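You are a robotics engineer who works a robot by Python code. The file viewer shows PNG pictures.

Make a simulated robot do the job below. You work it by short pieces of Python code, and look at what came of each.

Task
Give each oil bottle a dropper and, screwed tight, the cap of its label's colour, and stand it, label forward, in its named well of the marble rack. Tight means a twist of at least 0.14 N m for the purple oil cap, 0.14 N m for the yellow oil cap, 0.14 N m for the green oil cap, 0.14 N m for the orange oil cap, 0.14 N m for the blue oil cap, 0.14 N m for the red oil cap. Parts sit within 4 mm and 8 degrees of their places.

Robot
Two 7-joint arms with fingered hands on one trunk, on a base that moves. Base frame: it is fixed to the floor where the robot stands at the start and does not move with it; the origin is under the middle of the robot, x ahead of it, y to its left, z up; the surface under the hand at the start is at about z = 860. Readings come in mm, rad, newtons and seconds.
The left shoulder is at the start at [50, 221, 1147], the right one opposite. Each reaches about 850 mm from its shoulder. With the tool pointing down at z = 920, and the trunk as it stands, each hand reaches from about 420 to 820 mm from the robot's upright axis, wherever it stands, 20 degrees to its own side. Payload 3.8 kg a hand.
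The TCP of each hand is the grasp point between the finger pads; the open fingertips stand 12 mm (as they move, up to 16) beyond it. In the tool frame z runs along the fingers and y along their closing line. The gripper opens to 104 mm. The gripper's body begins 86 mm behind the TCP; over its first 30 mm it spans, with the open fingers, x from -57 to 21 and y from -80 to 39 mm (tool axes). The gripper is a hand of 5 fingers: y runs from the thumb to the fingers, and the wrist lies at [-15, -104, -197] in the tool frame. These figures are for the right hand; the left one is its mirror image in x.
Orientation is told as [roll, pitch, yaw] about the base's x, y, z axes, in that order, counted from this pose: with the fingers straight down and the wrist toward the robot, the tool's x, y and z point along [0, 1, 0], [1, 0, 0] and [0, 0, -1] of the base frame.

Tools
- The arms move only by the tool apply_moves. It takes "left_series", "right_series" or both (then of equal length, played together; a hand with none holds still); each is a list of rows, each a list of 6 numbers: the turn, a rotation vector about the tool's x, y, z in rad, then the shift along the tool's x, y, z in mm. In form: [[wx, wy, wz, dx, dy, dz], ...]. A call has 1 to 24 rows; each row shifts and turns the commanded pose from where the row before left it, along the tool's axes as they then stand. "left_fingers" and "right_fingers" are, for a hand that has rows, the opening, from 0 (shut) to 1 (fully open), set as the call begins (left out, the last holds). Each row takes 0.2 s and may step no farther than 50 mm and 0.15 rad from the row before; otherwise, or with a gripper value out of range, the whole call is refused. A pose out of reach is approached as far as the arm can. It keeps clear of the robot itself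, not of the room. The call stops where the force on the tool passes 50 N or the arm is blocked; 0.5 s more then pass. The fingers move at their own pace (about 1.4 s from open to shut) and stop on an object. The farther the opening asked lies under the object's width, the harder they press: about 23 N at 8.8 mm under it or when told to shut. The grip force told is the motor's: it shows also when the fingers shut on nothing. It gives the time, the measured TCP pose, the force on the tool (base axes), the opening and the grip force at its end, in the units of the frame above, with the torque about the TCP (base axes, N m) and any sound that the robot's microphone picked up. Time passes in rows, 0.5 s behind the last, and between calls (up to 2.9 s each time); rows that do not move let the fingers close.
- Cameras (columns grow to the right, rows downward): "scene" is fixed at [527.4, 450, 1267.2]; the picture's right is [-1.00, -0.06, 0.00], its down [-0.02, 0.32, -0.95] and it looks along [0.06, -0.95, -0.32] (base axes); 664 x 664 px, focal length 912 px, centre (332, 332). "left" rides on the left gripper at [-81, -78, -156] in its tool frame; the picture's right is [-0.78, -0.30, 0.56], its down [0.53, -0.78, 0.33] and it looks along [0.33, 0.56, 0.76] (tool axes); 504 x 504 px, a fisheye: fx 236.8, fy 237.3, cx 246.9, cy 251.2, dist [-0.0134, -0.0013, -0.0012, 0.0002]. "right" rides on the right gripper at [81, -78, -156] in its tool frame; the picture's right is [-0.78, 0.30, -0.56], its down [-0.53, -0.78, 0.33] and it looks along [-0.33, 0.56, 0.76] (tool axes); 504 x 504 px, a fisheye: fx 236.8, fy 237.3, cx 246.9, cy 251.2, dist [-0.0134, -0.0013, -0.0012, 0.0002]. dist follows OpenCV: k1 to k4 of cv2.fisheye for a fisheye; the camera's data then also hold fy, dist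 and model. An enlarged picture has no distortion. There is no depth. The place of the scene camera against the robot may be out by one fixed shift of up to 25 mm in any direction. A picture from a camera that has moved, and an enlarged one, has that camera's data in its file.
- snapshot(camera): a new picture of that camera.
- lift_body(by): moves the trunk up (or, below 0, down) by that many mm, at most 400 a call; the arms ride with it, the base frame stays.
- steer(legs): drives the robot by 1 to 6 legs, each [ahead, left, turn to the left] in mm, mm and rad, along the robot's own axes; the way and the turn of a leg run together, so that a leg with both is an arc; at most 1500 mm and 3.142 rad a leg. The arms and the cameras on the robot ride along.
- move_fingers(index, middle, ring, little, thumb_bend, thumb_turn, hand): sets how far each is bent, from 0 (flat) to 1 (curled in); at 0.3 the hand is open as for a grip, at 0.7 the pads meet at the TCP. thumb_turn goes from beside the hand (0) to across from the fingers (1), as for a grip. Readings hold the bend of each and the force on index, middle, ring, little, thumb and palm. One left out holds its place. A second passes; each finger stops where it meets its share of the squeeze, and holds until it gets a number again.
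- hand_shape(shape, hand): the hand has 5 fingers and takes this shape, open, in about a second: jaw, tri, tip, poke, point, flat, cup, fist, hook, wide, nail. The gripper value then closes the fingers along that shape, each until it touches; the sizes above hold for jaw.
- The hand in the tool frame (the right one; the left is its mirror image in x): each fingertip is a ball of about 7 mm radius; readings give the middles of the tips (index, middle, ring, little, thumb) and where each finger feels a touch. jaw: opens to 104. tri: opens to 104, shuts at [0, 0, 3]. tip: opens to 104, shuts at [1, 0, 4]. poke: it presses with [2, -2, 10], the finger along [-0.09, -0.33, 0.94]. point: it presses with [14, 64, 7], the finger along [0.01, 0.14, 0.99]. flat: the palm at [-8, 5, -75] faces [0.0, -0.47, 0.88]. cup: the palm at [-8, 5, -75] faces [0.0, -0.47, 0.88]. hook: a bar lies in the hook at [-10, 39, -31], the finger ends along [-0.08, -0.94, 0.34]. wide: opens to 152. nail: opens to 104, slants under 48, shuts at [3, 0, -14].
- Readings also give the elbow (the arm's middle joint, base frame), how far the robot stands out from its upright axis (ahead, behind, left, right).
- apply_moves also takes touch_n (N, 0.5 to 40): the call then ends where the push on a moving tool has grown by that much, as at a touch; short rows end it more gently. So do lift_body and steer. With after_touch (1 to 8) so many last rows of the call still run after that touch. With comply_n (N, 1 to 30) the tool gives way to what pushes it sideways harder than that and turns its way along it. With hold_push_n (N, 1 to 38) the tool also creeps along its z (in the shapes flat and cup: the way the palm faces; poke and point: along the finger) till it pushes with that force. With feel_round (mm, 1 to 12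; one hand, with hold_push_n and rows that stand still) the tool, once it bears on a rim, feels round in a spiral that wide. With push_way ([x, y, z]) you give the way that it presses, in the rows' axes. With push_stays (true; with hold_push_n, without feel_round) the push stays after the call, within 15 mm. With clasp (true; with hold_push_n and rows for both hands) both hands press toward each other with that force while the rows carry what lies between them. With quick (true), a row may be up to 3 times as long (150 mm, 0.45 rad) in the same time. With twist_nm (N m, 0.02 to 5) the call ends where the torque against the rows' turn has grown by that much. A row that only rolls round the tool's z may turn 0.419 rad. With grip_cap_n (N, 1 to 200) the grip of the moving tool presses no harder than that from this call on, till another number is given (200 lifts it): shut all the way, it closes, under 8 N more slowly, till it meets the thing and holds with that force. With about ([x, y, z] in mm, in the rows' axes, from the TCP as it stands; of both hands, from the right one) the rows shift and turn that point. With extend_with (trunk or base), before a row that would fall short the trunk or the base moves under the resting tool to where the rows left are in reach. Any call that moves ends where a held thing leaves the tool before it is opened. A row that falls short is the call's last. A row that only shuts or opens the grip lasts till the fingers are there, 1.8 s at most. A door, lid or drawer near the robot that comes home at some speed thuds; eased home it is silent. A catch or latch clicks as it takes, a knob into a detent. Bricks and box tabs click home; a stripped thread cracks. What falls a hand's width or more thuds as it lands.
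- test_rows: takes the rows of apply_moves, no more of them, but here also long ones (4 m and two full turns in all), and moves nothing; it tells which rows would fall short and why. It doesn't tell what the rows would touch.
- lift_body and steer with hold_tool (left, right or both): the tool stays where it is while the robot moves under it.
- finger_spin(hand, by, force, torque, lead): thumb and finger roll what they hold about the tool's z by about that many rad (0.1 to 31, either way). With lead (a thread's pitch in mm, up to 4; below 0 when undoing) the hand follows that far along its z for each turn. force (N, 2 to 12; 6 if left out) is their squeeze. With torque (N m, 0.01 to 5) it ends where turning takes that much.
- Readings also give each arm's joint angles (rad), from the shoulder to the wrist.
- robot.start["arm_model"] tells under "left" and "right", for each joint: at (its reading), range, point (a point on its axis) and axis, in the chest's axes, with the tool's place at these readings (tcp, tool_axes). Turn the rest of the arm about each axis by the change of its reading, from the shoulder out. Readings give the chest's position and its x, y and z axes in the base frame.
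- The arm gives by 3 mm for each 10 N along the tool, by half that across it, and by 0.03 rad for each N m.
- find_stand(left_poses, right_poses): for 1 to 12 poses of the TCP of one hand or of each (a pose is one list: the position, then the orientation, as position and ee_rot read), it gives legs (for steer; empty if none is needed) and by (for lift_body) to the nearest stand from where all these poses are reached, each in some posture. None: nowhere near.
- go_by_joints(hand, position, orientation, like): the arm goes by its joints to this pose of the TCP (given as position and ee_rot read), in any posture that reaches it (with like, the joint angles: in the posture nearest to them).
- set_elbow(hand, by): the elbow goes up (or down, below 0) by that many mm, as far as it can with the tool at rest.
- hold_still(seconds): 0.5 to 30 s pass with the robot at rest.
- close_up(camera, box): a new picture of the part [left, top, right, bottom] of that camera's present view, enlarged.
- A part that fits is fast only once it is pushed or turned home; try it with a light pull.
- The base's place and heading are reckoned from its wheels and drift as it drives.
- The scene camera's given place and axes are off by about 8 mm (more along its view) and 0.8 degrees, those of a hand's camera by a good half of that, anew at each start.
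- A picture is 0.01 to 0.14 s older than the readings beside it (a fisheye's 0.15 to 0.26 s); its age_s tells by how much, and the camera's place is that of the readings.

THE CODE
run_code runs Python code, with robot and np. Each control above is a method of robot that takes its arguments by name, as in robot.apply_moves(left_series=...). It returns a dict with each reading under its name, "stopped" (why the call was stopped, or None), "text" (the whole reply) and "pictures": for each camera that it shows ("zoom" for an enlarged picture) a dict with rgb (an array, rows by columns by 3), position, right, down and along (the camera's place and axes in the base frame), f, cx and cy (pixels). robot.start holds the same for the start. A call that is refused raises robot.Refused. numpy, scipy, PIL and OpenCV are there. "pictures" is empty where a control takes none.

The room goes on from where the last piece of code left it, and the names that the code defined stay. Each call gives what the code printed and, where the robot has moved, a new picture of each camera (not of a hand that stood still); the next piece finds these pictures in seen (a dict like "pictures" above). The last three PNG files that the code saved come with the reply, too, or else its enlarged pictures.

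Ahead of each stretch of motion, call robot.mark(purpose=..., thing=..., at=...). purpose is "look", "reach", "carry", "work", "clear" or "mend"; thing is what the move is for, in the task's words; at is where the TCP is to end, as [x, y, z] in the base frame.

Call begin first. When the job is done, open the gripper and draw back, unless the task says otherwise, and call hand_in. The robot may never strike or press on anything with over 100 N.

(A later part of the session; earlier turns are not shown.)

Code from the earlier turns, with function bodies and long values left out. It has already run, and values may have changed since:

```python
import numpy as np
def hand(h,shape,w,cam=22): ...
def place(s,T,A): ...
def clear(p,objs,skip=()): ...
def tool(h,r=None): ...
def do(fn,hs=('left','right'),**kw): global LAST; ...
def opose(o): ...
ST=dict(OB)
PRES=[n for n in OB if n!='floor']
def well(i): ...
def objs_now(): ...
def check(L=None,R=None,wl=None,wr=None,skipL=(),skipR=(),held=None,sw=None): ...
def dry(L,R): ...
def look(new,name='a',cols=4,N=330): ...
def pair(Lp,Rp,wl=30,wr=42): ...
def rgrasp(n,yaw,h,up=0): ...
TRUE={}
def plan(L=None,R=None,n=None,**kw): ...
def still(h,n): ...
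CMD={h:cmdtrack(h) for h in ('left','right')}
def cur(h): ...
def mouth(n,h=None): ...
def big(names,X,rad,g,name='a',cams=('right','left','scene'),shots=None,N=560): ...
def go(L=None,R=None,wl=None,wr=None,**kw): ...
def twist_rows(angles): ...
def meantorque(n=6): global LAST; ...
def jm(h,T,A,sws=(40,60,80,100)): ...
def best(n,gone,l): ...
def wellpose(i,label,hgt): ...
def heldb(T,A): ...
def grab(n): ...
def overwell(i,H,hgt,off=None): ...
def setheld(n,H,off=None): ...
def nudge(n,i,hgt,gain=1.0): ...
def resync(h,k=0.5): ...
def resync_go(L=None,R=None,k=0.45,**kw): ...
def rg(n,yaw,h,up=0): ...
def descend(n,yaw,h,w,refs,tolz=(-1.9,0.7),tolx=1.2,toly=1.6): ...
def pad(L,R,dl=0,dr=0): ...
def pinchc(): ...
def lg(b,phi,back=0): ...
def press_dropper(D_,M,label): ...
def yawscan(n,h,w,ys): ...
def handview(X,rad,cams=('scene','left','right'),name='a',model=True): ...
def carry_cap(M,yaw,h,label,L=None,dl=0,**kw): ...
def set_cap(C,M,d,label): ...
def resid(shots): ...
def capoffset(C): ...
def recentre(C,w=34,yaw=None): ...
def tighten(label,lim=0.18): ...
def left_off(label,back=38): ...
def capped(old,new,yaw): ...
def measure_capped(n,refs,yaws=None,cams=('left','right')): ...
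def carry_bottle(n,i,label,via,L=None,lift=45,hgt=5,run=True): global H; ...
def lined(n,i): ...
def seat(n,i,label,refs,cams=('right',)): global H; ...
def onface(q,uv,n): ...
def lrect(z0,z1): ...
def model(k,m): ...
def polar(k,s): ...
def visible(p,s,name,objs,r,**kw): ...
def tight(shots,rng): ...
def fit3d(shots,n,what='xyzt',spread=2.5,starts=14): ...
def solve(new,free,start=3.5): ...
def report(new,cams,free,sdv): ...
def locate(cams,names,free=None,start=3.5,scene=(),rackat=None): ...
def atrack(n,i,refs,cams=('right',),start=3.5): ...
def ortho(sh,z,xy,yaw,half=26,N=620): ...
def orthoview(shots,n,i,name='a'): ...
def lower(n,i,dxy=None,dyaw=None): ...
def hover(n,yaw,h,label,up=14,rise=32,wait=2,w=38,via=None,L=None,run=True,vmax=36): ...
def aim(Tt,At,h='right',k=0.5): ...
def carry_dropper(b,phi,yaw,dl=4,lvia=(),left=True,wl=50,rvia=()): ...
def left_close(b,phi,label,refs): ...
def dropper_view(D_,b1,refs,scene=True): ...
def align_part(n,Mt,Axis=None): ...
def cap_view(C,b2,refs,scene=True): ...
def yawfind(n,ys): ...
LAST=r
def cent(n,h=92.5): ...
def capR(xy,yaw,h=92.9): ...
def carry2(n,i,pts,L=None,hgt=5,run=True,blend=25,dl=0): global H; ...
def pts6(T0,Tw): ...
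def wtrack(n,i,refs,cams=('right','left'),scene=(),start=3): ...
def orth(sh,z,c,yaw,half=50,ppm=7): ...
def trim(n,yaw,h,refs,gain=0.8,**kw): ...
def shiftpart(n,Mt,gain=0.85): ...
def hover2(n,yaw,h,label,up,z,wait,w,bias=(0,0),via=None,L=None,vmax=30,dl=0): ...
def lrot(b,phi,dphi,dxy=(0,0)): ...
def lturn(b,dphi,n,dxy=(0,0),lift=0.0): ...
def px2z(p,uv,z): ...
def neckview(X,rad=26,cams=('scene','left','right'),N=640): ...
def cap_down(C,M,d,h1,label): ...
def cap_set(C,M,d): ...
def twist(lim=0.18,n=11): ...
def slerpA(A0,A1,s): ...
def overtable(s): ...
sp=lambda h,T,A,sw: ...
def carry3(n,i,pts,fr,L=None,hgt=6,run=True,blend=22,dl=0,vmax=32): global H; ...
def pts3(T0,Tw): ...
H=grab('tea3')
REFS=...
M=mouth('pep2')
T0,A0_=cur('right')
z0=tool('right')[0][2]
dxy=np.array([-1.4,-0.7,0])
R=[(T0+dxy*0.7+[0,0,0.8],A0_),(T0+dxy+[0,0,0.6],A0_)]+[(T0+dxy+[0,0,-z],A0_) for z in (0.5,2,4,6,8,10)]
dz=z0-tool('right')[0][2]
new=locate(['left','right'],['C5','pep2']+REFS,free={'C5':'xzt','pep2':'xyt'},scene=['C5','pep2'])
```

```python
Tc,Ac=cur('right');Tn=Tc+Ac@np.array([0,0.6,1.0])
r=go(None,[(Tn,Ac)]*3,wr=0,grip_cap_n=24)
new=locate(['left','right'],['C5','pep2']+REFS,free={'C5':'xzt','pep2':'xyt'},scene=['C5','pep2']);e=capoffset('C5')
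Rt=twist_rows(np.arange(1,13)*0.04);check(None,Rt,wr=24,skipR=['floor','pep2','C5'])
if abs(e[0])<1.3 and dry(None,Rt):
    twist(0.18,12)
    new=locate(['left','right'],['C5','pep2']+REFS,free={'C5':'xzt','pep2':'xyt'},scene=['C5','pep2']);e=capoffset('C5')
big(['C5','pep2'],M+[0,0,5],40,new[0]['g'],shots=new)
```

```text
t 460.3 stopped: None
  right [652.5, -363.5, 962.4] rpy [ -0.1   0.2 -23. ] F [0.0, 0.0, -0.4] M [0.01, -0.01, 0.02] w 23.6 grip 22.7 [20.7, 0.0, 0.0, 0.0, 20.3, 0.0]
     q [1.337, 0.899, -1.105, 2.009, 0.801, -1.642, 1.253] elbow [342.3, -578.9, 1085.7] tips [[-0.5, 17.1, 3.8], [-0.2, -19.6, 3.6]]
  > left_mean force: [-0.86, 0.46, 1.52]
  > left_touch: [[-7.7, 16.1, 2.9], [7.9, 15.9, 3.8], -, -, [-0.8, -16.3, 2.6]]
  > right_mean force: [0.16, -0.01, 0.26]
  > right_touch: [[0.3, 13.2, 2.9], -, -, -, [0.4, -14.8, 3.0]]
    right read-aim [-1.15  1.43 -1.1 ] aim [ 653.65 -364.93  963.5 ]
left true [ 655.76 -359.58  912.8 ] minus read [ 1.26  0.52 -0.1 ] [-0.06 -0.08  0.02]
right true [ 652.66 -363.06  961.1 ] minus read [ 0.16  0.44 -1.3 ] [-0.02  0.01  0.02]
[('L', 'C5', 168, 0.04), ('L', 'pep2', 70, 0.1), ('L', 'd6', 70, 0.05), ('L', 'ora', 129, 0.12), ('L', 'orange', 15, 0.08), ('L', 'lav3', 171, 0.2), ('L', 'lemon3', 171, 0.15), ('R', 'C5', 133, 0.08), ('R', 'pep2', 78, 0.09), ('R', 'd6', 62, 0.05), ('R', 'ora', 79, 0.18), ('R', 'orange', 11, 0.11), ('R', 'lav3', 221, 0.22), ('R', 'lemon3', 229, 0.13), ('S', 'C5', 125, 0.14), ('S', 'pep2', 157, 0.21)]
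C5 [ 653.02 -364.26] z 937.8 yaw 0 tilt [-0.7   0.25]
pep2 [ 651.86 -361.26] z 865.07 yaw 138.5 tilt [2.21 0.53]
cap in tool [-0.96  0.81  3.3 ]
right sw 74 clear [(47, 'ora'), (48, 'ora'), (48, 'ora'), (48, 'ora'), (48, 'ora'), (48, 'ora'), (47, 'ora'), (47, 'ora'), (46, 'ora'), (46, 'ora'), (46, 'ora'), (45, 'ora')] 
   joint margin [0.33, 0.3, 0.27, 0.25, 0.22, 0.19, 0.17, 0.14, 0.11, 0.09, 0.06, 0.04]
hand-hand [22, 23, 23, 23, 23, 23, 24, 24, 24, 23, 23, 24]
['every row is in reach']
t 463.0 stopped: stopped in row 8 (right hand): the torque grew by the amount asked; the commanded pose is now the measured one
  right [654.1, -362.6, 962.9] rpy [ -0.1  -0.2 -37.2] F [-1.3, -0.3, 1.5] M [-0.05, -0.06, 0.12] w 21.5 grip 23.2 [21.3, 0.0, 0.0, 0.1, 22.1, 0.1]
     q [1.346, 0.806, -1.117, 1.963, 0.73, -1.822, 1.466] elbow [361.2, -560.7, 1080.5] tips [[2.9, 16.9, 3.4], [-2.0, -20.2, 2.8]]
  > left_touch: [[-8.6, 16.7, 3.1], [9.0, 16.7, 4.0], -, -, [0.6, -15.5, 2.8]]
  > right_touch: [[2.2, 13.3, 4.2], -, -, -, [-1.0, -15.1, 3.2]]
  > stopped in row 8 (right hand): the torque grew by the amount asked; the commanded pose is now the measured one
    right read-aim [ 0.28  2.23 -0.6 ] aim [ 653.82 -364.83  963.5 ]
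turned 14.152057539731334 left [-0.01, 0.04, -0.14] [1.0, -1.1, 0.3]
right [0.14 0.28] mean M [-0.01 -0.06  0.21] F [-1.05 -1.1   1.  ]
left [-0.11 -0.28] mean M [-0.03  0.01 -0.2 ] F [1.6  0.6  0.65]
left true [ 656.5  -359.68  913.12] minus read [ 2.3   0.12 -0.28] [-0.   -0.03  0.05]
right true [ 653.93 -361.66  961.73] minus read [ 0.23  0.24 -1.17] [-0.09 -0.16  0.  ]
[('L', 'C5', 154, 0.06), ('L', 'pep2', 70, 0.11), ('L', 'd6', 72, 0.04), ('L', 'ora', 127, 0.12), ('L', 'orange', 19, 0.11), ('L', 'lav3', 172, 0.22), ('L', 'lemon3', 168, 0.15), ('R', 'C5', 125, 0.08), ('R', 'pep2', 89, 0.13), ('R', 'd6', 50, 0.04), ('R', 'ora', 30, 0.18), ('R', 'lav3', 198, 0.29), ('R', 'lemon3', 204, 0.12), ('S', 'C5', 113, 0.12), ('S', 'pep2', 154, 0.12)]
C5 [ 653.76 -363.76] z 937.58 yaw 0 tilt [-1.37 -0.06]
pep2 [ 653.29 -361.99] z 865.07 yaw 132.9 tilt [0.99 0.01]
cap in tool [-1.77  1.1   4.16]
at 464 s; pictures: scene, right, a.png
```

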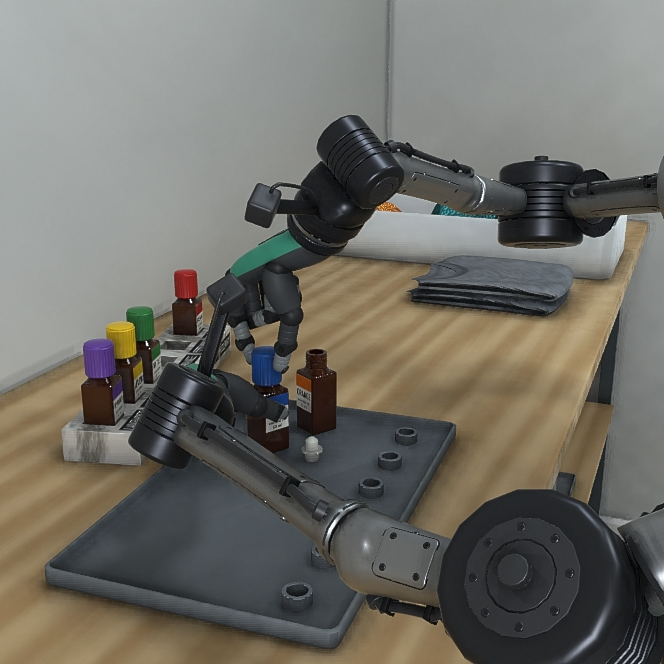

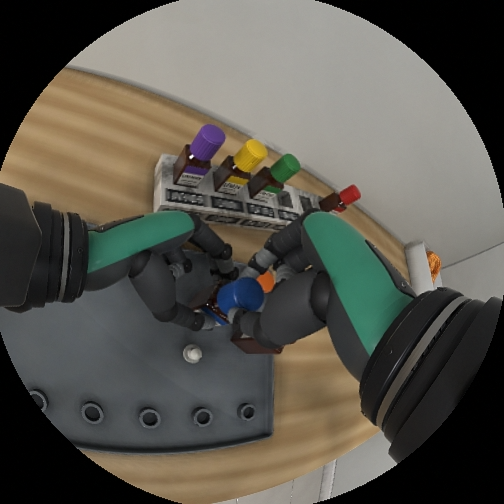

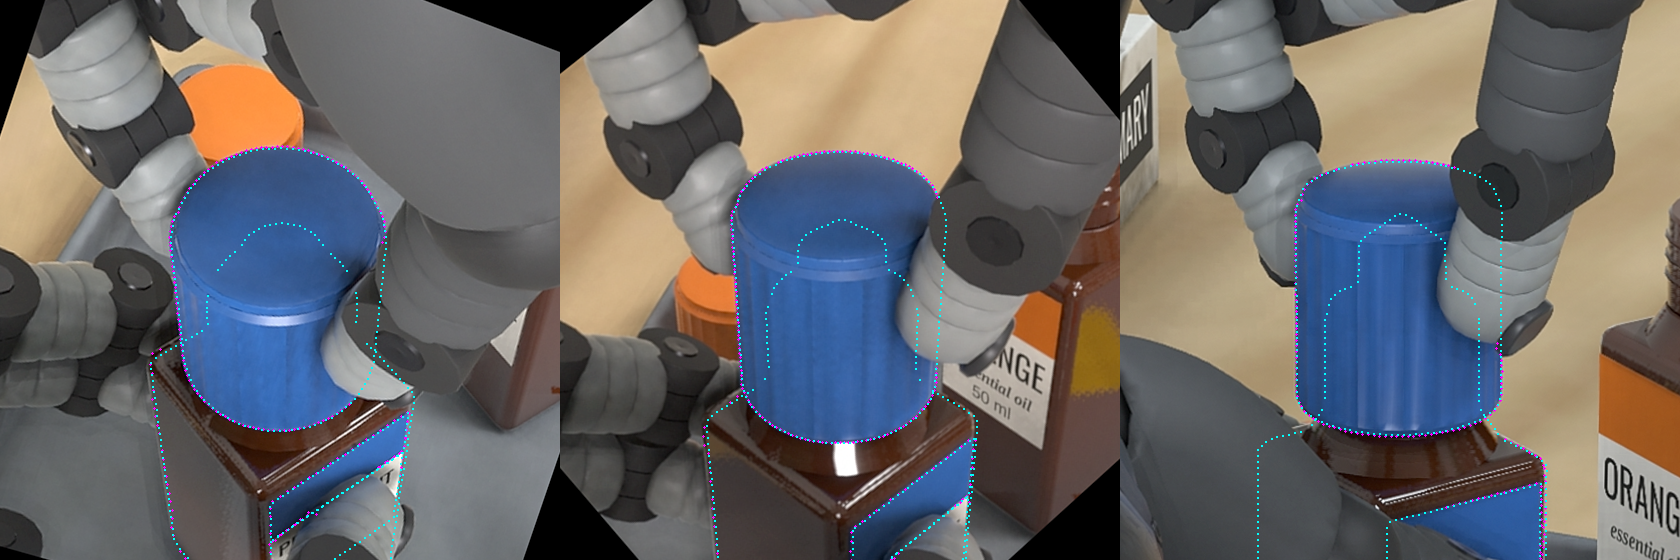

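```python
meantorque(2);print(LAST['right_ee_rot'],LAST['right_fingertips'][0],LAST['right_fingertips'][4])
```

```text
right [0.19 0.19] mean M [-0.01 -0.01  0.19] F [-1.5 -1.   2. ]
left [-0.19 -0.22] mean M [-0.06  0.01 -0.2 ] F [2.1  1.15 0.25]
[-0.003, -0.004, -0.648] [2.6, 17.1, 3.9] [0.6, -19.7, 3.2]
at 465 s; pictures: scene
```

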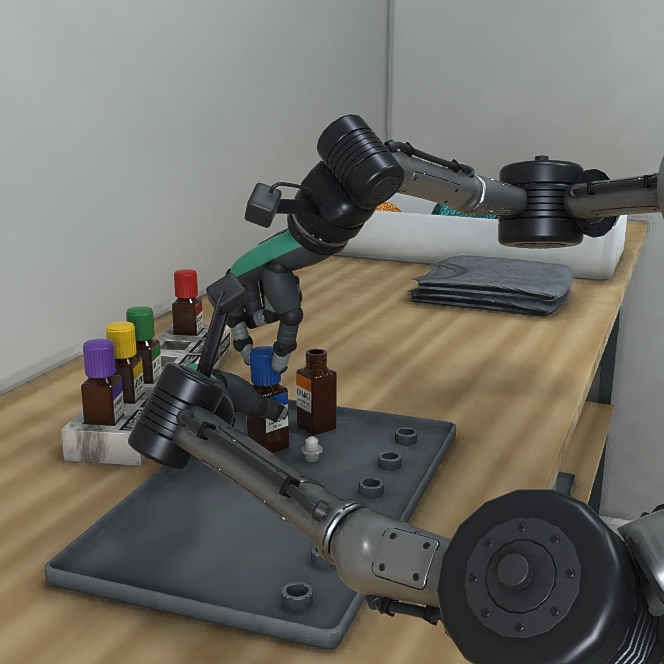

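```python
r=left_off('peppermint',40);capped(['C5','pep2'],'pep3',125)
new=measure_capped('pep3',REFS);e=cent('pep3');print(LAST['right_fingertips'][0],LAST['right_fingertips'][4])
```

```text
t 467.9 stopped: None
  left [676.8, -332.3, 935.4] rpy [-62.9   0.1 -40. ] F [-0.5, 0.3, -0.3] M [0.0, 0.03, -0.01] w 53.9 grip 0.1 [0.0, 0.0, 0.0, 0.0, 0.1, 0.0]
     q [1.117, 0.126, -0.906, 1.031, 1.785, -0.944, 0.14] elbow [458.5, 79.7, 996.3] tips [[-8.3, 33.7, 4.4], [9.4, 35.6, 4.6], [-0.7, -35.2, 3.7]]
  > right_touch: [[-0.4, 13.7, 4.0], -, -, -, [1.8, -14.2, 2.6]]
    left read-aim [-1.13  1.58 -0.61] aim [ 677.93 -333.88  936.01]
left true [ 677.83 -331.48  935.8 ] minus read [1.03 0.82 0.4 ] [-0.01 -0.1  -0.03]
right true [ 655.31 -364.02  963.24] minus read [ 0.61 -1.22  0.34] [-0.08 -0.06  0.12]
[('L', 'pep3', 167, 0.14), ('L', 'd6', 60, 0.06), ('L', 'ora', 107, 0.13), ('L', 'orange', 51, 0.1), ('L', 'lav3', 88, 0.05), ('L', 'lemon3', 159, 0.23), ('R', 'pep3', 189, 0.15), ('R', 'd6', 50, 0.05), ('R', 'ora', 33, 0.15), ('R', 'lav3', 173, 0.26), ('R', 'lemon3', 204, 0.1), ('S', 'pep3', 334, 0.16)]
pep3 [ 652.8  -359.96] z 866.18 yaw 122.6 tilt [1.3  1.09]
left true [ 677.8  -331.48  935.8 ] minus read [1.   0.82 0.4 ] [-0.01 -0.11 -0.02]
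right true [ 655.38 -364.01  963.29] minus read [ 0.68 -1.21  0.39] [-0.08 -0.03  0.1 ]
[('L', 'pep3', 162, 0.14), ('L', 'd6', 59, 0.06), ('L', 'ora', 107, 0.13), ('L', 'orange', 51, 0.1), ('L', 'lav3', 88, 0.05), ('L', 'lemon3', 159, 0.23), ('R', 'pep3', 182, 0.15), ('R', 'd6', 50, 0.06), ('R', 'ora', 33, 0.14), ('R', 'lav3', 174, 0.26), ('R', 'lemon3', 203, 0.11), ('S', 'pep3', 335, 0.16)]
pep3 [ 652.79 -359.98] z 866.16 yaw 122.6 tilt [1.32 1.09]
[('L', 'pep3', 162, 0.14), ('L', 'd6', 59, 0.06), ('L', 'ora', 107, 0.13), ('L', 'orange', 51, 0.1), ('L', 'lav3', 88, 0.05), ('L', 'lemon3', 159, 0.23), ('R', 'pep3', 182, 0.15), ('R', 'd6', 50, 0.06), ('R', 'ora', 33, 0.14), ('R', 'lav3', 174, 0.26), ('R', 'lemon3', 203, 0.11), ('S', 'pep3', 335, 0.16)]
cap in tool [ 1.01 -1.84  4.66]
[-0.4, 18.5, 4.3] [1.5, -19.2, 1.6]
at 468 s; pictures: scene, left, a.png
```

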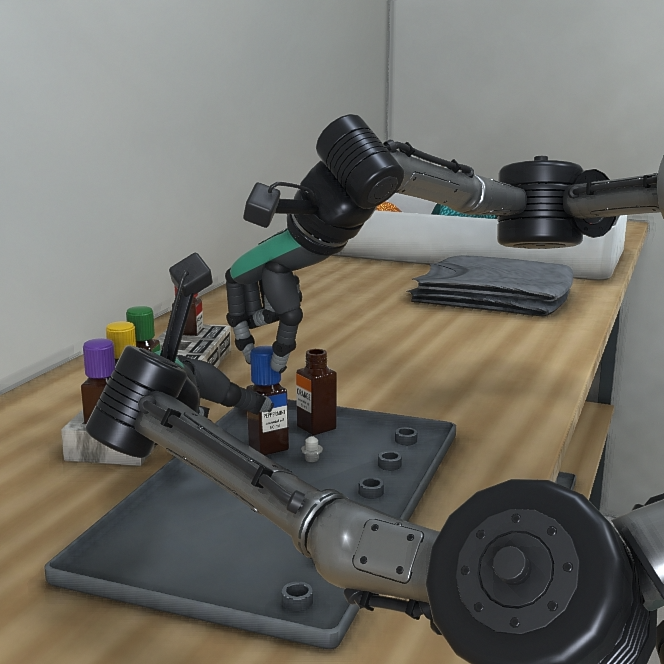

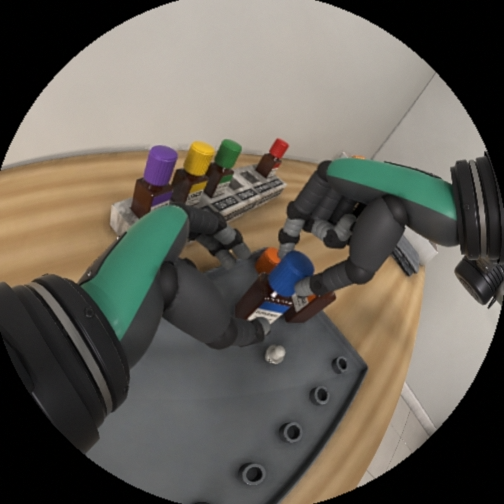

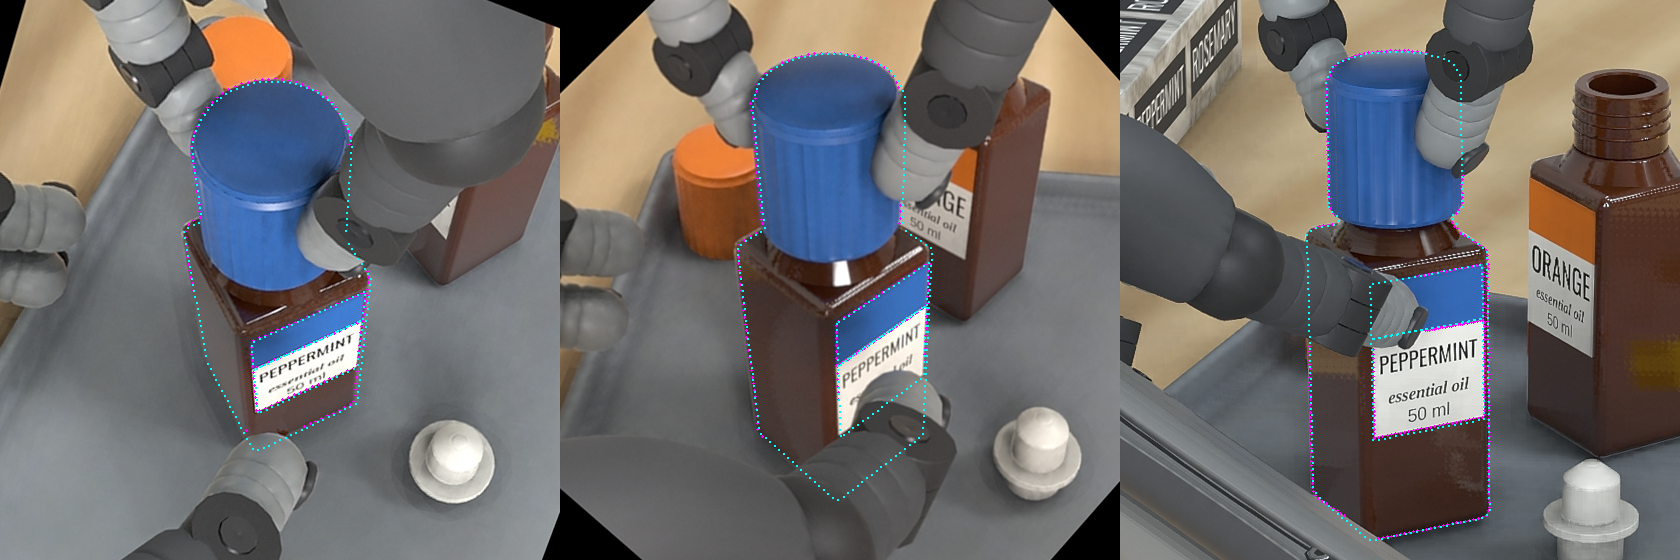

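```python
PHO=ST['ora']['yaw']-180
sav=list(PRES);PRES.remove('pep3')
yawscan('d6',19,30,range(-40,81,10));yawscan('orange',21,41,range(-40,81,10));PRES[:]=sav
for back in (150,170,190):
    Lw=lg('ora',PHO,back);print(back,Lw[0].round(),round(jm('left',*Lw),2),[pair(Lw,rg('d6',y,19,14),52,38)[0] for y in (-20,0,20,40,60)],round(clear(place(hand('left','tri',52),*Lw),objs_now(),['floor','pep3'])[0]))
for dxy in ((0,0),(20,30),(35,55),(45,80)):
    p=lrot('ora',PHO,85,dxy);xy=ST['ora']['xy']+dxy
    print(dxy,'L',[round(jm('left',*p,sws=(s,)),2) for s in (20,32,50,76)],'R',[[round(jm('right',*capR(xy,y),sws=(s,)),2) for s in (74,90)] for y in (-23,-43)],[pair(p,capR(xy,y),28,24)[0] for y in (-23,-43)])
def pts5(T0,Tw): return [T0+[6,-4,44],np.r_[712,-470,T0[2]+52],np.r_[755,Tw[1]+14,T0[2]+52],Tw+[0,0,20]]
L,_=plan(L=[lg('ora',PHO,170)],vmax=12)
carry3('pep3',5,pts5,(0.12,0.55,0.92,1),L=L,hgt=7,run=False)
```

```text
d6 [(-40, 7, 'ora', 37, 32, 0.41), (-30, 2, 'ora', 34, 26, 0.37), (-20, -1, 'ora', 31, 19, 0.34), (-10, 2, 'ora', 30, 12, 0.32), (0, 6, 'ora', 30, 5, 0.33), (10, 8, 'ora', 31, -1, 0.34), (20, 8, 'ora', 33, -6, 0.38), (30, 11, 'ora', 36, -6, 0.42), (40, 15, 'ora', 40, -1, 0.48), (50, 20, 'ora', 44, -1, 0.55), (60, 19, 'ora', 48, 1, 0.62), (70, 13, 'ora', 52, -4, 0.7), (80, 8, 'ora', 53, -6, 0.79)]
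orange [(-40, 4, 'ora', 114, 62, 0.66), (-30, 3, 'ora', 112, 67, 0.63), (-20, 6, 'ora', 112, 72, 0.62), (-10, 10, 'ora', 112, 73, 0.62), (0, 15, 'ora', 114, 67, 0.65), (10, 20, 'ora', 117, 60, 0.69), (20, 26, 'ora', 122, 53, 0.74), (30, 33, 'ora', 127, 47, 0.81), (40, 38, 'ora', 132, 41, 0.89), (50, 43, 'ora', 138, 37, 0.98), (60, 47, 'ora', 144, 34, 0.89), (70, 45, 'ora', 148, 34, 0.78), (80, 39, 'ora', 143, 36, 0.67)]
150 [ 714. -328.  981.] -1 [45, 38, 38, 37, 33] 31
170 [ 728. -317.  990.] -1 [63, 57, 56, 53, 49] 30
190 [ 741. -306.  999.] -1 [81, 75, 74, 71, 67] 34
(0, 0) L [0.14, 0.2, 0.27, 0.17] R [[0.33, 0.33], [0.15, 0.32]] [16, 18]
(20, 30) L [0.21, 0.29, 0.37, 0.19] R [[0.36, 0.4], [0.12, 0.29]] [16, 18]
(35, 55) L [0.27, 0.35, 0.44, 0.2] R [[0.34, 0.46], [0.1, 0.26]] [16, 18]
(45, 80) L [0.32, 0.42, 0.52, 0.22] R [[0.31, 0.48], [0.08, 0.24]] [16, 18]
to [ 799.31 -592.12  997.98] [-0.48 -1.85 14.94] 14
left sw 48 clear [(21, 'pep3'), (24, 'pep3'), (31, 'pep3'), (37, 'pep3'), (38, 'lav3'), (33, 'lav3'), (30, 'lav3'), (29, 'lav3'), (29, 'lav3'), (30, 'lav3'), (30, 'lav3'), (30, 'lav3'), (30, 'lav3'), (30, 'lav3')] 
   joint margin [0.52, 0.5, 0.48, 0.44, 0.4, 0.34, None, None, None, None, None, None, None, None]
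right sw 74 clear [(54, 'ora'), (61, 'ora'), (66, 'ora'), (68, 'ora'), (78, 'ora'), (69, 'tea3'), (62, 'tea3'), (62, 'tea3'), (71, 'tea3'), (73, 'rose3'), (58, 'rose3'), (45, 'rose3'), (39, 'rose3'), (37, 'rose3')] 
   joint margin [0.19, 0.2, 0.29, 0.42, 0.54, 0.65, 0.74, 0.82, 0.87, 0.89, 0.89, 0.72, 0.71, 0.71]
hand-hand [30, 40, 53, 65, 83, 105, 130, 156, 181, 205, 222, 225, 219, 218]
bottle [(27, 'd6'), (34, 'ora'), (31, 'ora'), (23, 'orange'), (22, 'orange'), (27, 'orange'), (41, 'orange'), (33, 'rack'), (28, 'rack'), (26, 'rack'), (27, 'rack'), (21, 'rack'), (11, 'rack'), (8, 'rack')]
['left hand would fall short: row 7, 8, 9 (row 7: the arm is stretched; short by 4.0 mm and 0.017 rad; the last pose is in reach with the trunk moved by -50.0 mm; with extend_with the robot looks for a place from which the rows are in reach)']
at 468 s; pictures: scene
```

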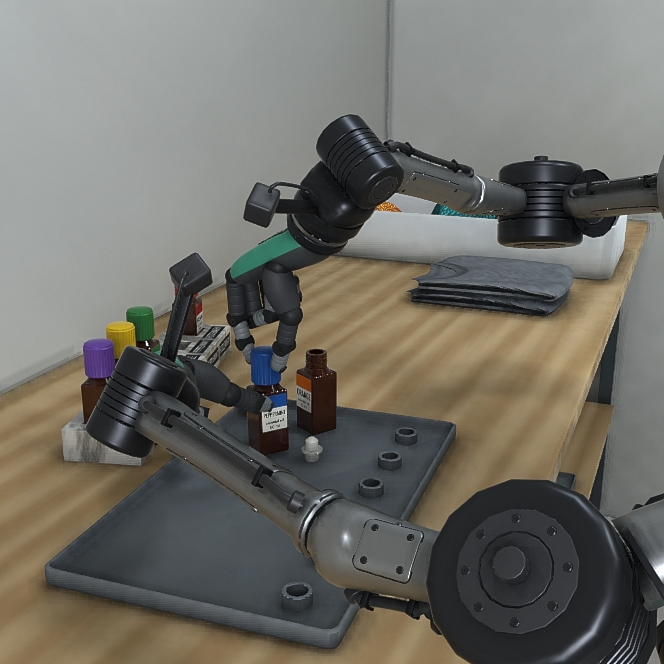

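```python
TL,AL=cur('left');Lw=(np.array([722,-275,982.]),AL)
print(round(jm('left',*Lw),2),[pair(Lw,rg('d6',y,19,14),52,38)[0] for y in (20,40,60)],[round(jm('left',*lg('ora',PHO,b)),2) for b in (0,30,55,80)])
L,_=plan(L=[Lw],vmax=12);L2,_=plan(L=[Lw,lg('ora',PHO,50),lg('ora',PHO)],vmax=30);print(dry(L2,None))
L3=L2+[lrot('ora',PHO,d,np.array([25,40])*d/85) for d in np.linspace(0,85,12)[1:]];print(dry(L3[2:],None) if len(L3)<=26 else len(L3))
carry3('pep3',5,pts5,(0.12,0.55,0.92,1),L=L,hgt=7,run=False)
```

```text
0.64 [68, 68, 67] [0.39, 0.39, 0.38, 0.36]
['every row is in reach']
True
['every row is in reach']
True
to [ 799.31 -592.12  997.98] [-0.48 -1.85 14.94] 14
left sw 48 clear [(22, 'pep3'), (27, 'pep3'), (36, 'pep3'), (45, 'pep3'), (53, 'pep3'), (58, 'lav3'), (60, 'lav3'), (63, 'lav3'), (65, 'lav3'), (65, 'lav3'), (66, 'lav3'), (66, 'lav3'), (66, 'lav3'), (66, 'lav3')] 
   joint margin [0.53, 0.54, 0.54, 0.55, 0.56, 0.57, 0.57, 0.58, 0.58, 0.58, 0.58, 0.58, 0.58, 0.58]
right sw 74 clear [(54, 'ora'), (61, 'ora'), (66, 'ora'), (68, 'ora'), (78, 'ora'), (69, 'tea3'), (62, 'tea3'), (62, 'tea3'), (71, 'tea3'), (73, 'rose3'), (58, 'rose3'), (45, 'rose3'), (39, 'rose3'), (37, 'rose3')] 
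   joint margin [0.19, 0.2, 0.29, 0.42, 0.54, 0.65, 0.74, 0.82, 0.87, 0.89, 0.89, 0.72, 0.71, 0.71]
hand-hand [30, 43, 61, 80, 104, 132, 164, 196, 227, 253, 266, 266, 261, 259]
bottle [(27, 'd6'), (34, 'ora'), (31, 'ora'), (23, 'orange'), (22, 'orange'), (27, 'orange'), (41, 'orange'), (33, 'rack'), (28, 'rack'), (26, 'rack'), (27, 'rack'), (21, 'rack'), (11, 'rack'), (8, 'rack')]
['every row is in reach']
at 468 s; pictures: scene
```

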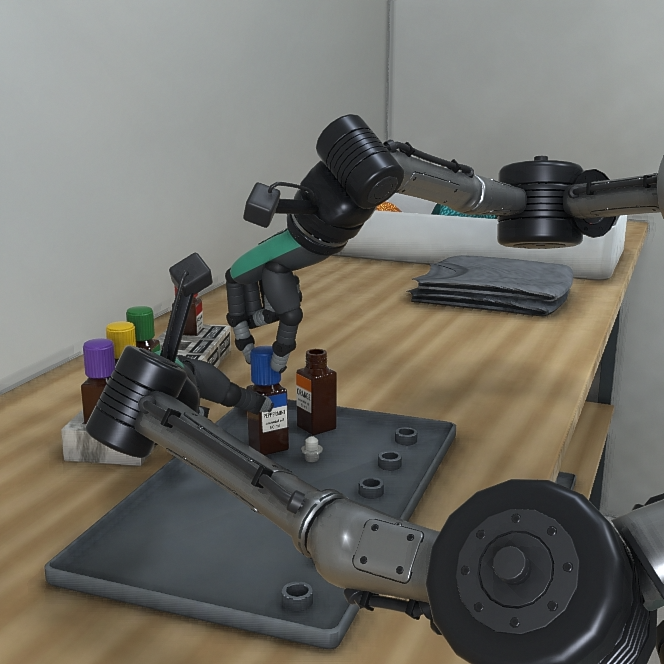

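```python
Lw=(np.array([710,-290,972.]),AL);print([pair(Lw,rg('d6',y,19,14),52,38)[0] for y in (20,40,60)])
L,_=plan(L=[Lw],vmax=12)
if carry3('pep3',5,pts5,(0.12,0.55,0.92,1),L=L,hgt=7):
    RR=['rack','tea3','lemon3','orange']
    new=locate(['right'],RR,start=4.5,rackat=5);setheld('pep3',H,TRUE['right'][0]-tool('right')[0]);print('rigid',ST['pep3']['xy']-well(5),ST['pep3']['z']-893.25)
    new=atrack('pep3',5,RR,start=2.5);orthoview(new,'pep3',5,'b')
```

```text
[48, 48, 50]
to [ 799.31 -592.12  997.98] [-0.48 -1.85 14.94] 14
left sw 48 clear [(22, 'pep3'), (27, 'pep3'), (36, 'pep3'), (45, 'pep3'), (52, 'pep3'), (58, 'lav3'), (60, 'lav3'), (61, 'lav3'), (61, 'lav3'), (61, 'lav3'), (61, 'lav3'), (61, 'lav3'), (61, 'lav3'), (61, 'lav3')] 
   joint margin [0.53, 0.54, 0.54, 0.55, 0.56, 0.57, 0.57, 0.57, 0.57, 0.57, 0.57, 0.57, 0.57, 0.57]
right sw 74 clear [(54, 'ora'), (61, 'ora'), (66, 'ora'), (68, 'ora'), (78, 'ora'), (69, 'tea3'), (62, 'tea3'), (62, 'tea3'), (71, 'tea3'), (73, 'rose3'), (58, 'rose3'), (45, 'rose3'), (39, 'rose3'), (37, 'rose3')] 
   joint margin [0.19, 0.2, 0.29, 0.42, 0.54, 0.65, 0.74, 0.82, 0.87, 0.89, 0.89, 0.72, 0.71, 0.71]
hand-hand [30, 43, 61, 79, 103, 131, 161, 190, 217, 242, 259, 259, 253, 251]
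bottle [(27, 'd6'), (34, 'ora'), (31, 'ora'), (23, 'orange'), (22, 'orange'), (27, 'orange'), (41, 'orange'), (33, 'rack'), (28, 'rack'), (26, 'rack'), (27, 'rack'), (21, 'rack'), (11, 'rack'), (8, 'rack')]
['every row is in reach']
t 471.6 stopped: None
  left [710.3, -289.4, 971.7] rpy [-62.9   0.1 -40. ] F [-0.3, 0.8, -0.3] M [0.01, -0.02, 0.03] w 53.9 grip 0.1 [0.0, 0.0, 0.1, 0.0, 0.0, 0.0]
     q [1.197, 0.162, -0.84, 0.962, 1.829, -1.063, 0.115] elbow [469.7, 95.1, 1017.9] tips [[-8.3, 33.7, 4.4], [9.4, 35.6, 4.6], [-0.7, -35.2, 3.7]]
  right [799.3, -593.2, 998.3] rpy [-0.4 -1.9 14.6] F [-1.2, -0.1, -1.0] M [-0.03, 0.01, 0.02] w 19.9 grip 22.8 [21.8, 0.0, 0.0, 0.0, 21.8, 0.0]
     q [1.522, 0.74, -0.887, 0.764, 1.335, -1.213, -0.452] elbow [380.5, -549.6, 1121.2] tips [[1.3, 16.6, 4.3], [1.1, -19.3, 3.9]]
  > right_touch: [[-0.2, 14.1, 4.5], -, -, -, [1.3, -14.1, 2.4]]
    left read-aim [ 0.3  0.6 -0.3] aim [ 710. -290.  972.]
    right read-aim [-0.01 -1.08  0.32] aim [ 799.31 -592.12  997.98]
right true [ 801.96 -592.28  997.71] minus read [ 2.66  0.92 -0.59] [-0.02 -0.08  0.1 ]
[('R', 'rack', 237, 0.2), ('R', 'tea3', 159, 0.25), ('R', 'lemon3', 149, 0.2), ('R', 'orange', 41, 0.12)]
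rigid [1.58 0.02] 7.2359158668074315
right true [ 802.04 -592.34  997.58] minus read [ 2.74  0.86 -0.72] [-0.01 -0.01  0.08]
[('R', 'pep3', 185, 0.18), ('R', 'rack', 269, 0.26), ('R', 'rack', 269, 0.26), ('R', 'tea3', 161, 0.25), ('R', 'lemon3', 150, 0.25), ('R', 'orange', 41, 0.12), ('S', 'pep3', 208, 0.19)]
pep3 [ 799.3  -593.56] z 901.02 yaw 176.1 tilt [-0.83  0.08]
== pep3 off well [ 0.67 -1.94] foot over top 7.77 yaw err 1.02 tilt [-0.83  0.08]
at 472 s; pictures: scene, right, left, a.png, b.png
```

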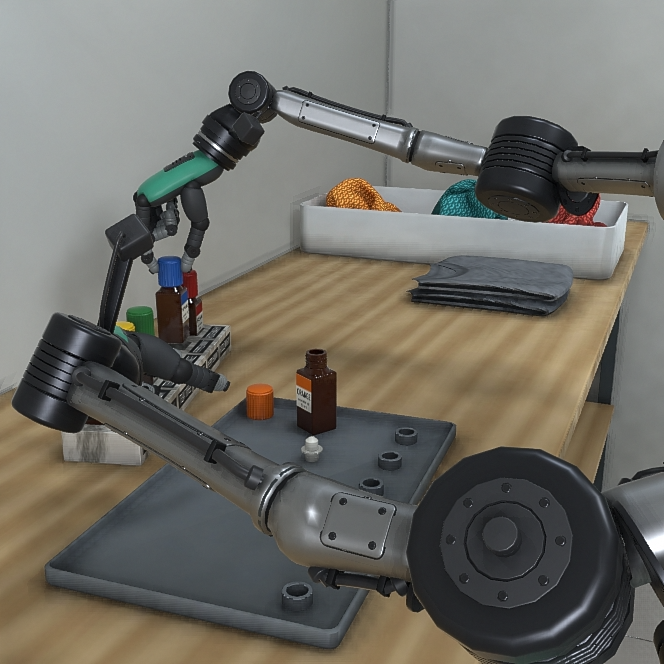

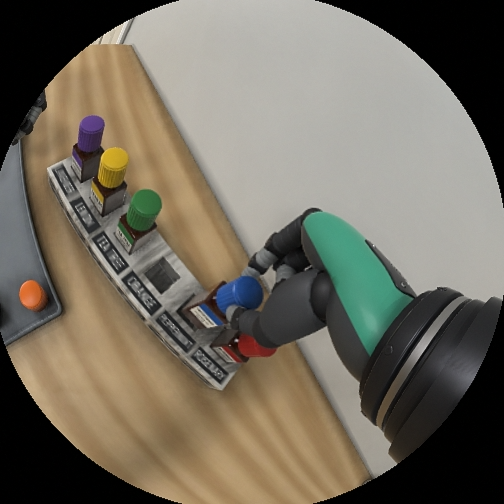

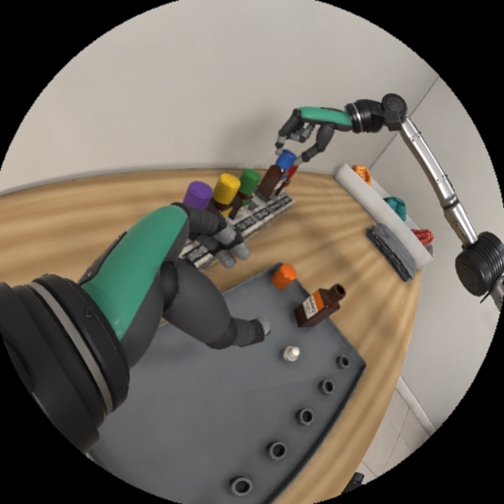

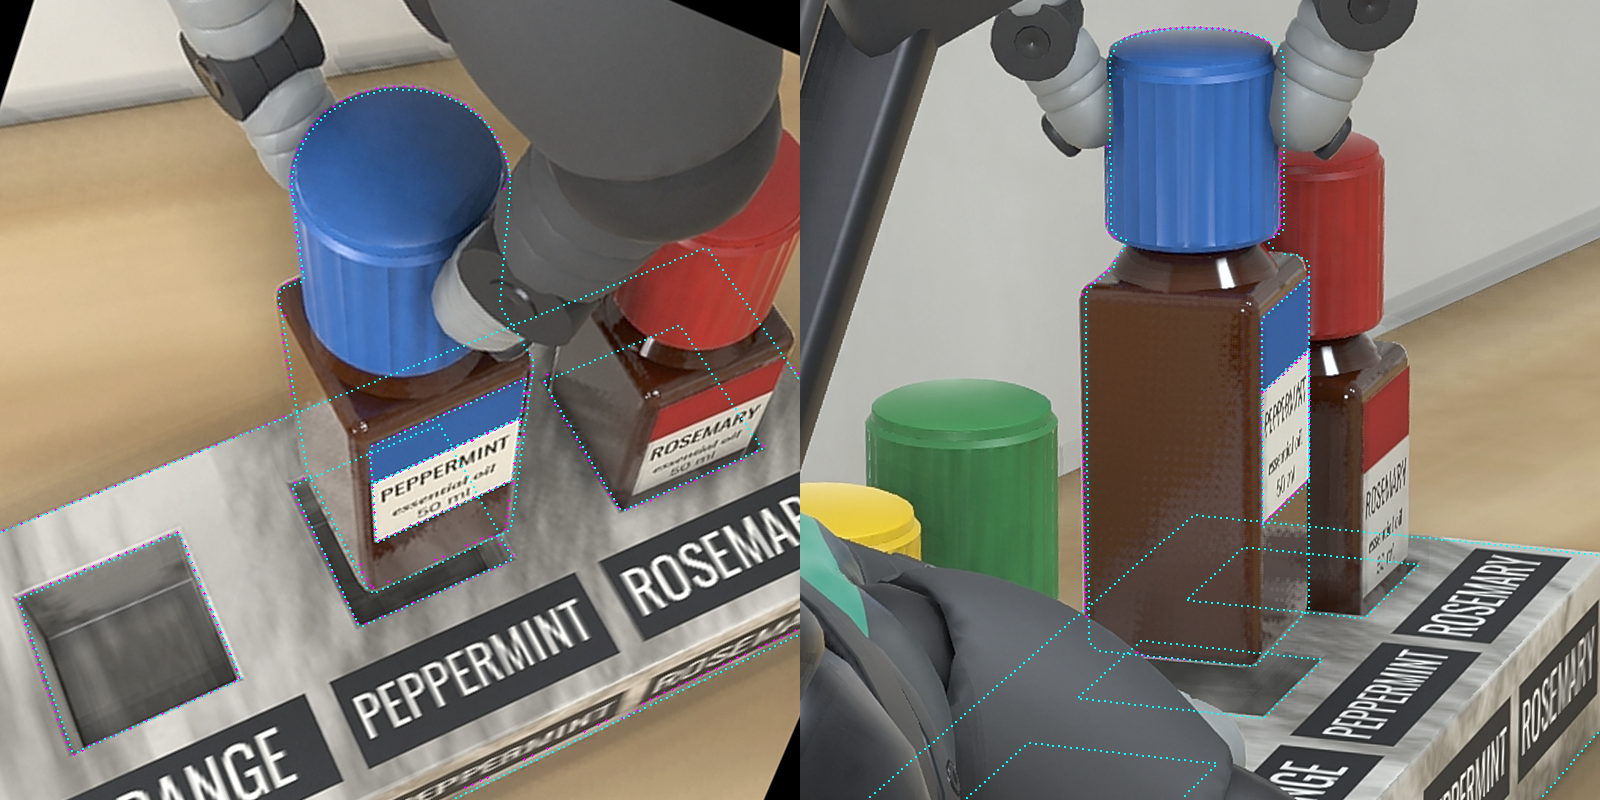

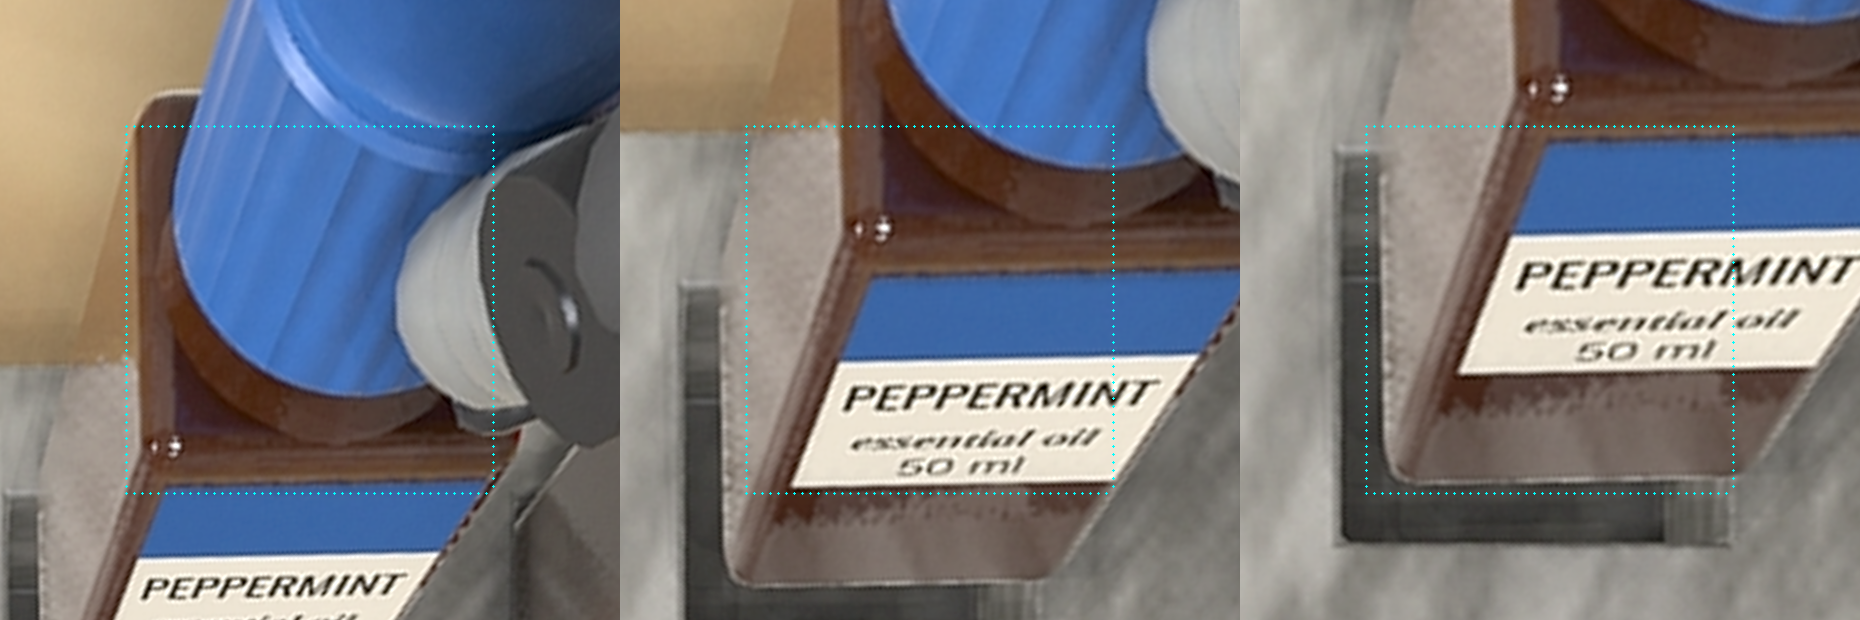

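```python
H=grab('pep3');off=TRUE['right'][0]-tool('right')[0]
robot.mark(purpose='carry',thing='peppermint oil bottle into its well',at=(cur('right')[0]-[0,0,31]).round().tolist())
d=lower('pep3',5,np.array([-1.0,1.4]),-1.0);setheld('pep3',H,off)
new=atrack('pep3',5,RR,start=3)
```

```text
t 474.5 stopped: stopped in row 12 (right hand): the force on the tool changed by as much as was asked; the commanded pose now lies on the row's line, as far along as the tool got
  right [797.4, -592.4, 967.3] rpy [-0.6 -1.9 13.6] F [0.4, -0.4, 0.8] M [0.0, -0.01, -0.02] w 19.9 grip 22.7 [21.8, 0.0, 0.0, 0.0, 22.2, 0.1]
     q [1.445, 0.759, -0.876, 0.812, 1.33, -1.157, -0.422] elbow [378.6, -554.2, 1104.9] tips [[1.3, 16.6, 4.3], [1.1, -19.3, 3.9]]
  > right_touch: [[0.1, 13.6, 4.3], -, -, -, [0.9, -13.2, 2.6]]
  > stopped in row 12 (right hand): the force on the tool changed by as much as was asked; the commanded pose now lies on the row's line, as far along as the tool got
    right read-aim [-0.9  -0.92 -0.13] aim [ 798.3  -591.48  967.43]
depth in well 23.230858573983845
right true [ 797.62 -592.01  967.14] minus read [ 0.22  0.39 -0.16] [-0.02 -0.14  0.01]
[('R', 'pep3', 150, 0.18), ('R', 'rack', 276, 0.42), ('R', 'rack', 277, 0.42), ('R', 'tea3', 161, 0.28), ('R', 'lemon3', 148, 0.25), ('R', 'orange', 49, 0.15), ('S', 'pep3', 155, 0.09)]
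pep3 [ 797.12 -589.56] z 871.23 yaw 174.7 tilt [1.34 0.12]
== pep3 off well [-1.51  2.06] foot over top -22.02 yaw err -0.33 tilt [1.34 0.12]
at 475 s; pictures: scene, right, a.png
```

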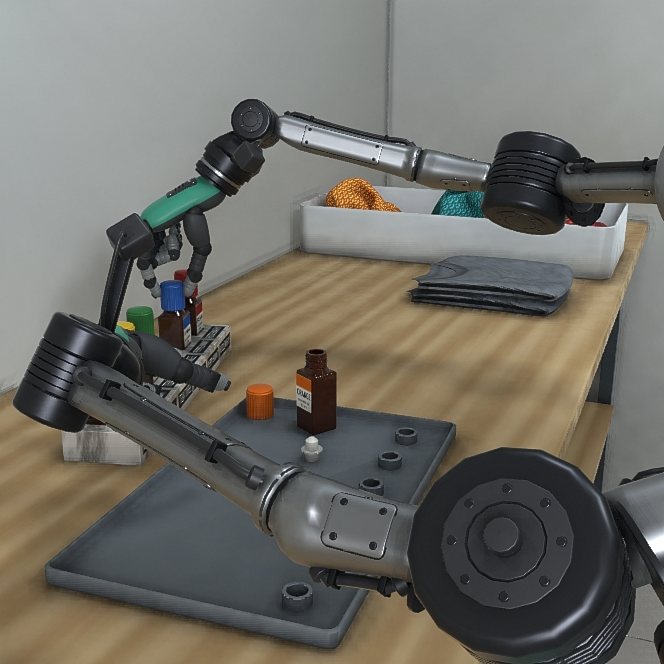

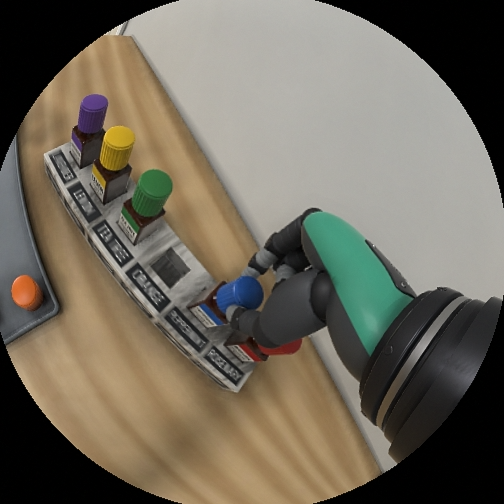

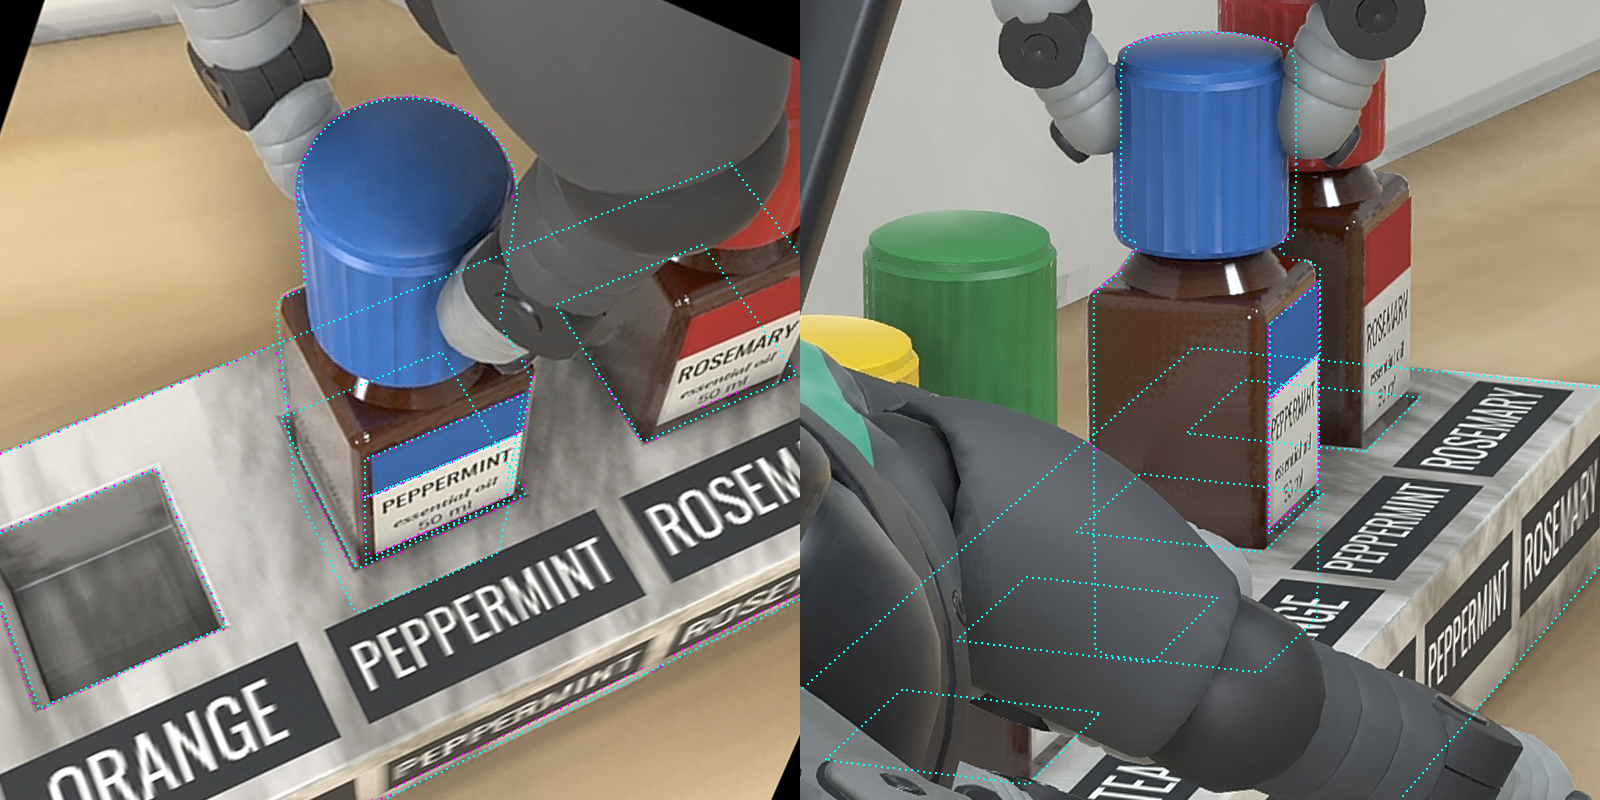

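```python
ST['pep3'].update(xy=well(5)+[-0.4,0.3],z=870.2,tilt=np.zeros(2),yaw=174.7)
T0,A0_=cur('right');Tt,At=rg('d6',44,19,up=16)
_,R=plan(R=[(T0+[0,0,36],A0_),(np.r_[Tt[:2]+[14,-14],985],At),(np.r_[Tt[:2],940],At),(Tt,At)],blend=24,vmax=36);R=still('right',2)+R
print(len(R));check(still('left',len(R)),R,wr=38,skipR=['floor'],skipL=['floor'])
if dry(None,R):
    robot.mark(purpose='reach',thing='dropper for the orange oil bottle',at=rgrasp('d6',44,19)[0].round().tolist());resync_go(None,R,wr=38,k=0.6)
    REFS=['ora','orange','lav3','lemon3']
    new=locate(['right'],['d6']+REFS);look(new);print('err',TRUE['right'][0]-rgrasp('d6',44,19,16)[0])
```

```text
17
left sw 48 clear [(61, 'lav3'), (61, 'lav3'), (61, 'lav3'), (61, 'lav3'), (61, 'lav3'), (61, 'lav3'), (61, 'lav3'), (61, 'lav3'), (61, 'lav3'), (61, 'lav3'), (61, 'lav3'), (61, 'lav3'), (61, 'lav3'), (61, 'lav3'), (61, 'lav3'), (61, 'lav3'), (61, 'lav3')] 
   joint margin [0.57, 0.57, 0.57, 0.57, 0.57, 0.57, 0.57, 0.57, 0.57, 0.57, 0.57, 0.57, 0.57, 0.57, 0.57, 0.57, 0.57]
right sw 56 clear [(4, 'pep3'), (4, 'pep3'), (4, 'pep3'), (16, 'pep3'), (28, 'pep3'), (40, 'tea3'), (35, 'tea3'), (49, 'tea3'), (71, 'lemon3'), (49, 'ora'), (32, 'ora'), (30, 'ora'), (34, 'ora'), (35, 'ora'), (25, 'd6'), (16, 'd6'), (14, 'd6')] 
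   joint margin [0.76, 0.76, 0.76, 0.8, 0.75, 0.72, 0.7, 0.67, 0.65, 0.63, 0.61, 0.59, 0.54, 0.49, 0.49, 0.49, 0.49]
hand-hand [232, 232, 237, 247, 229, 196, 164, 134, 106, 82, 66, 65, 53, 44, 46, 48, 48]
['every row is in reach']
t 479.1 stopped: None
  right [604.7, -339.9, 903.7] rpy [-0.1  0.4 43.6] F [0.4, -0.1, 0.6] M [-0.01, 0.02, -0.01] w 36.8 grip 0.1 [0.0, 0.1, 0.1, 0.0, 0.1, 0.1]
     q [1.028, 1.108, -0.929, 2.019, 1.349, -1.066, -0.052] elbow [278.1, -613.2, 1066.6] tips [[0.8, 26.2, 3.0], [0.5, -27.0, 2.7]]
    right read-aim [-1.11 -0.85 -0.47] aim [ 605.81 -339.05  904.17]
right true [ 605.49 -339.92  906.19] minus read [ 0.79 -0.02  2.49] [-0.07  0.12 -0.03]
[('R', 'd6', 72, 0.05), ('R', 'ora', 116, 0.18), ('R', 'orange', 44, 0.04), ('R', 'lav3', 37, 0.1)]
err [-1.52 -0.87  2.52]
at 479 s; pictures: scene, right, a.png
```

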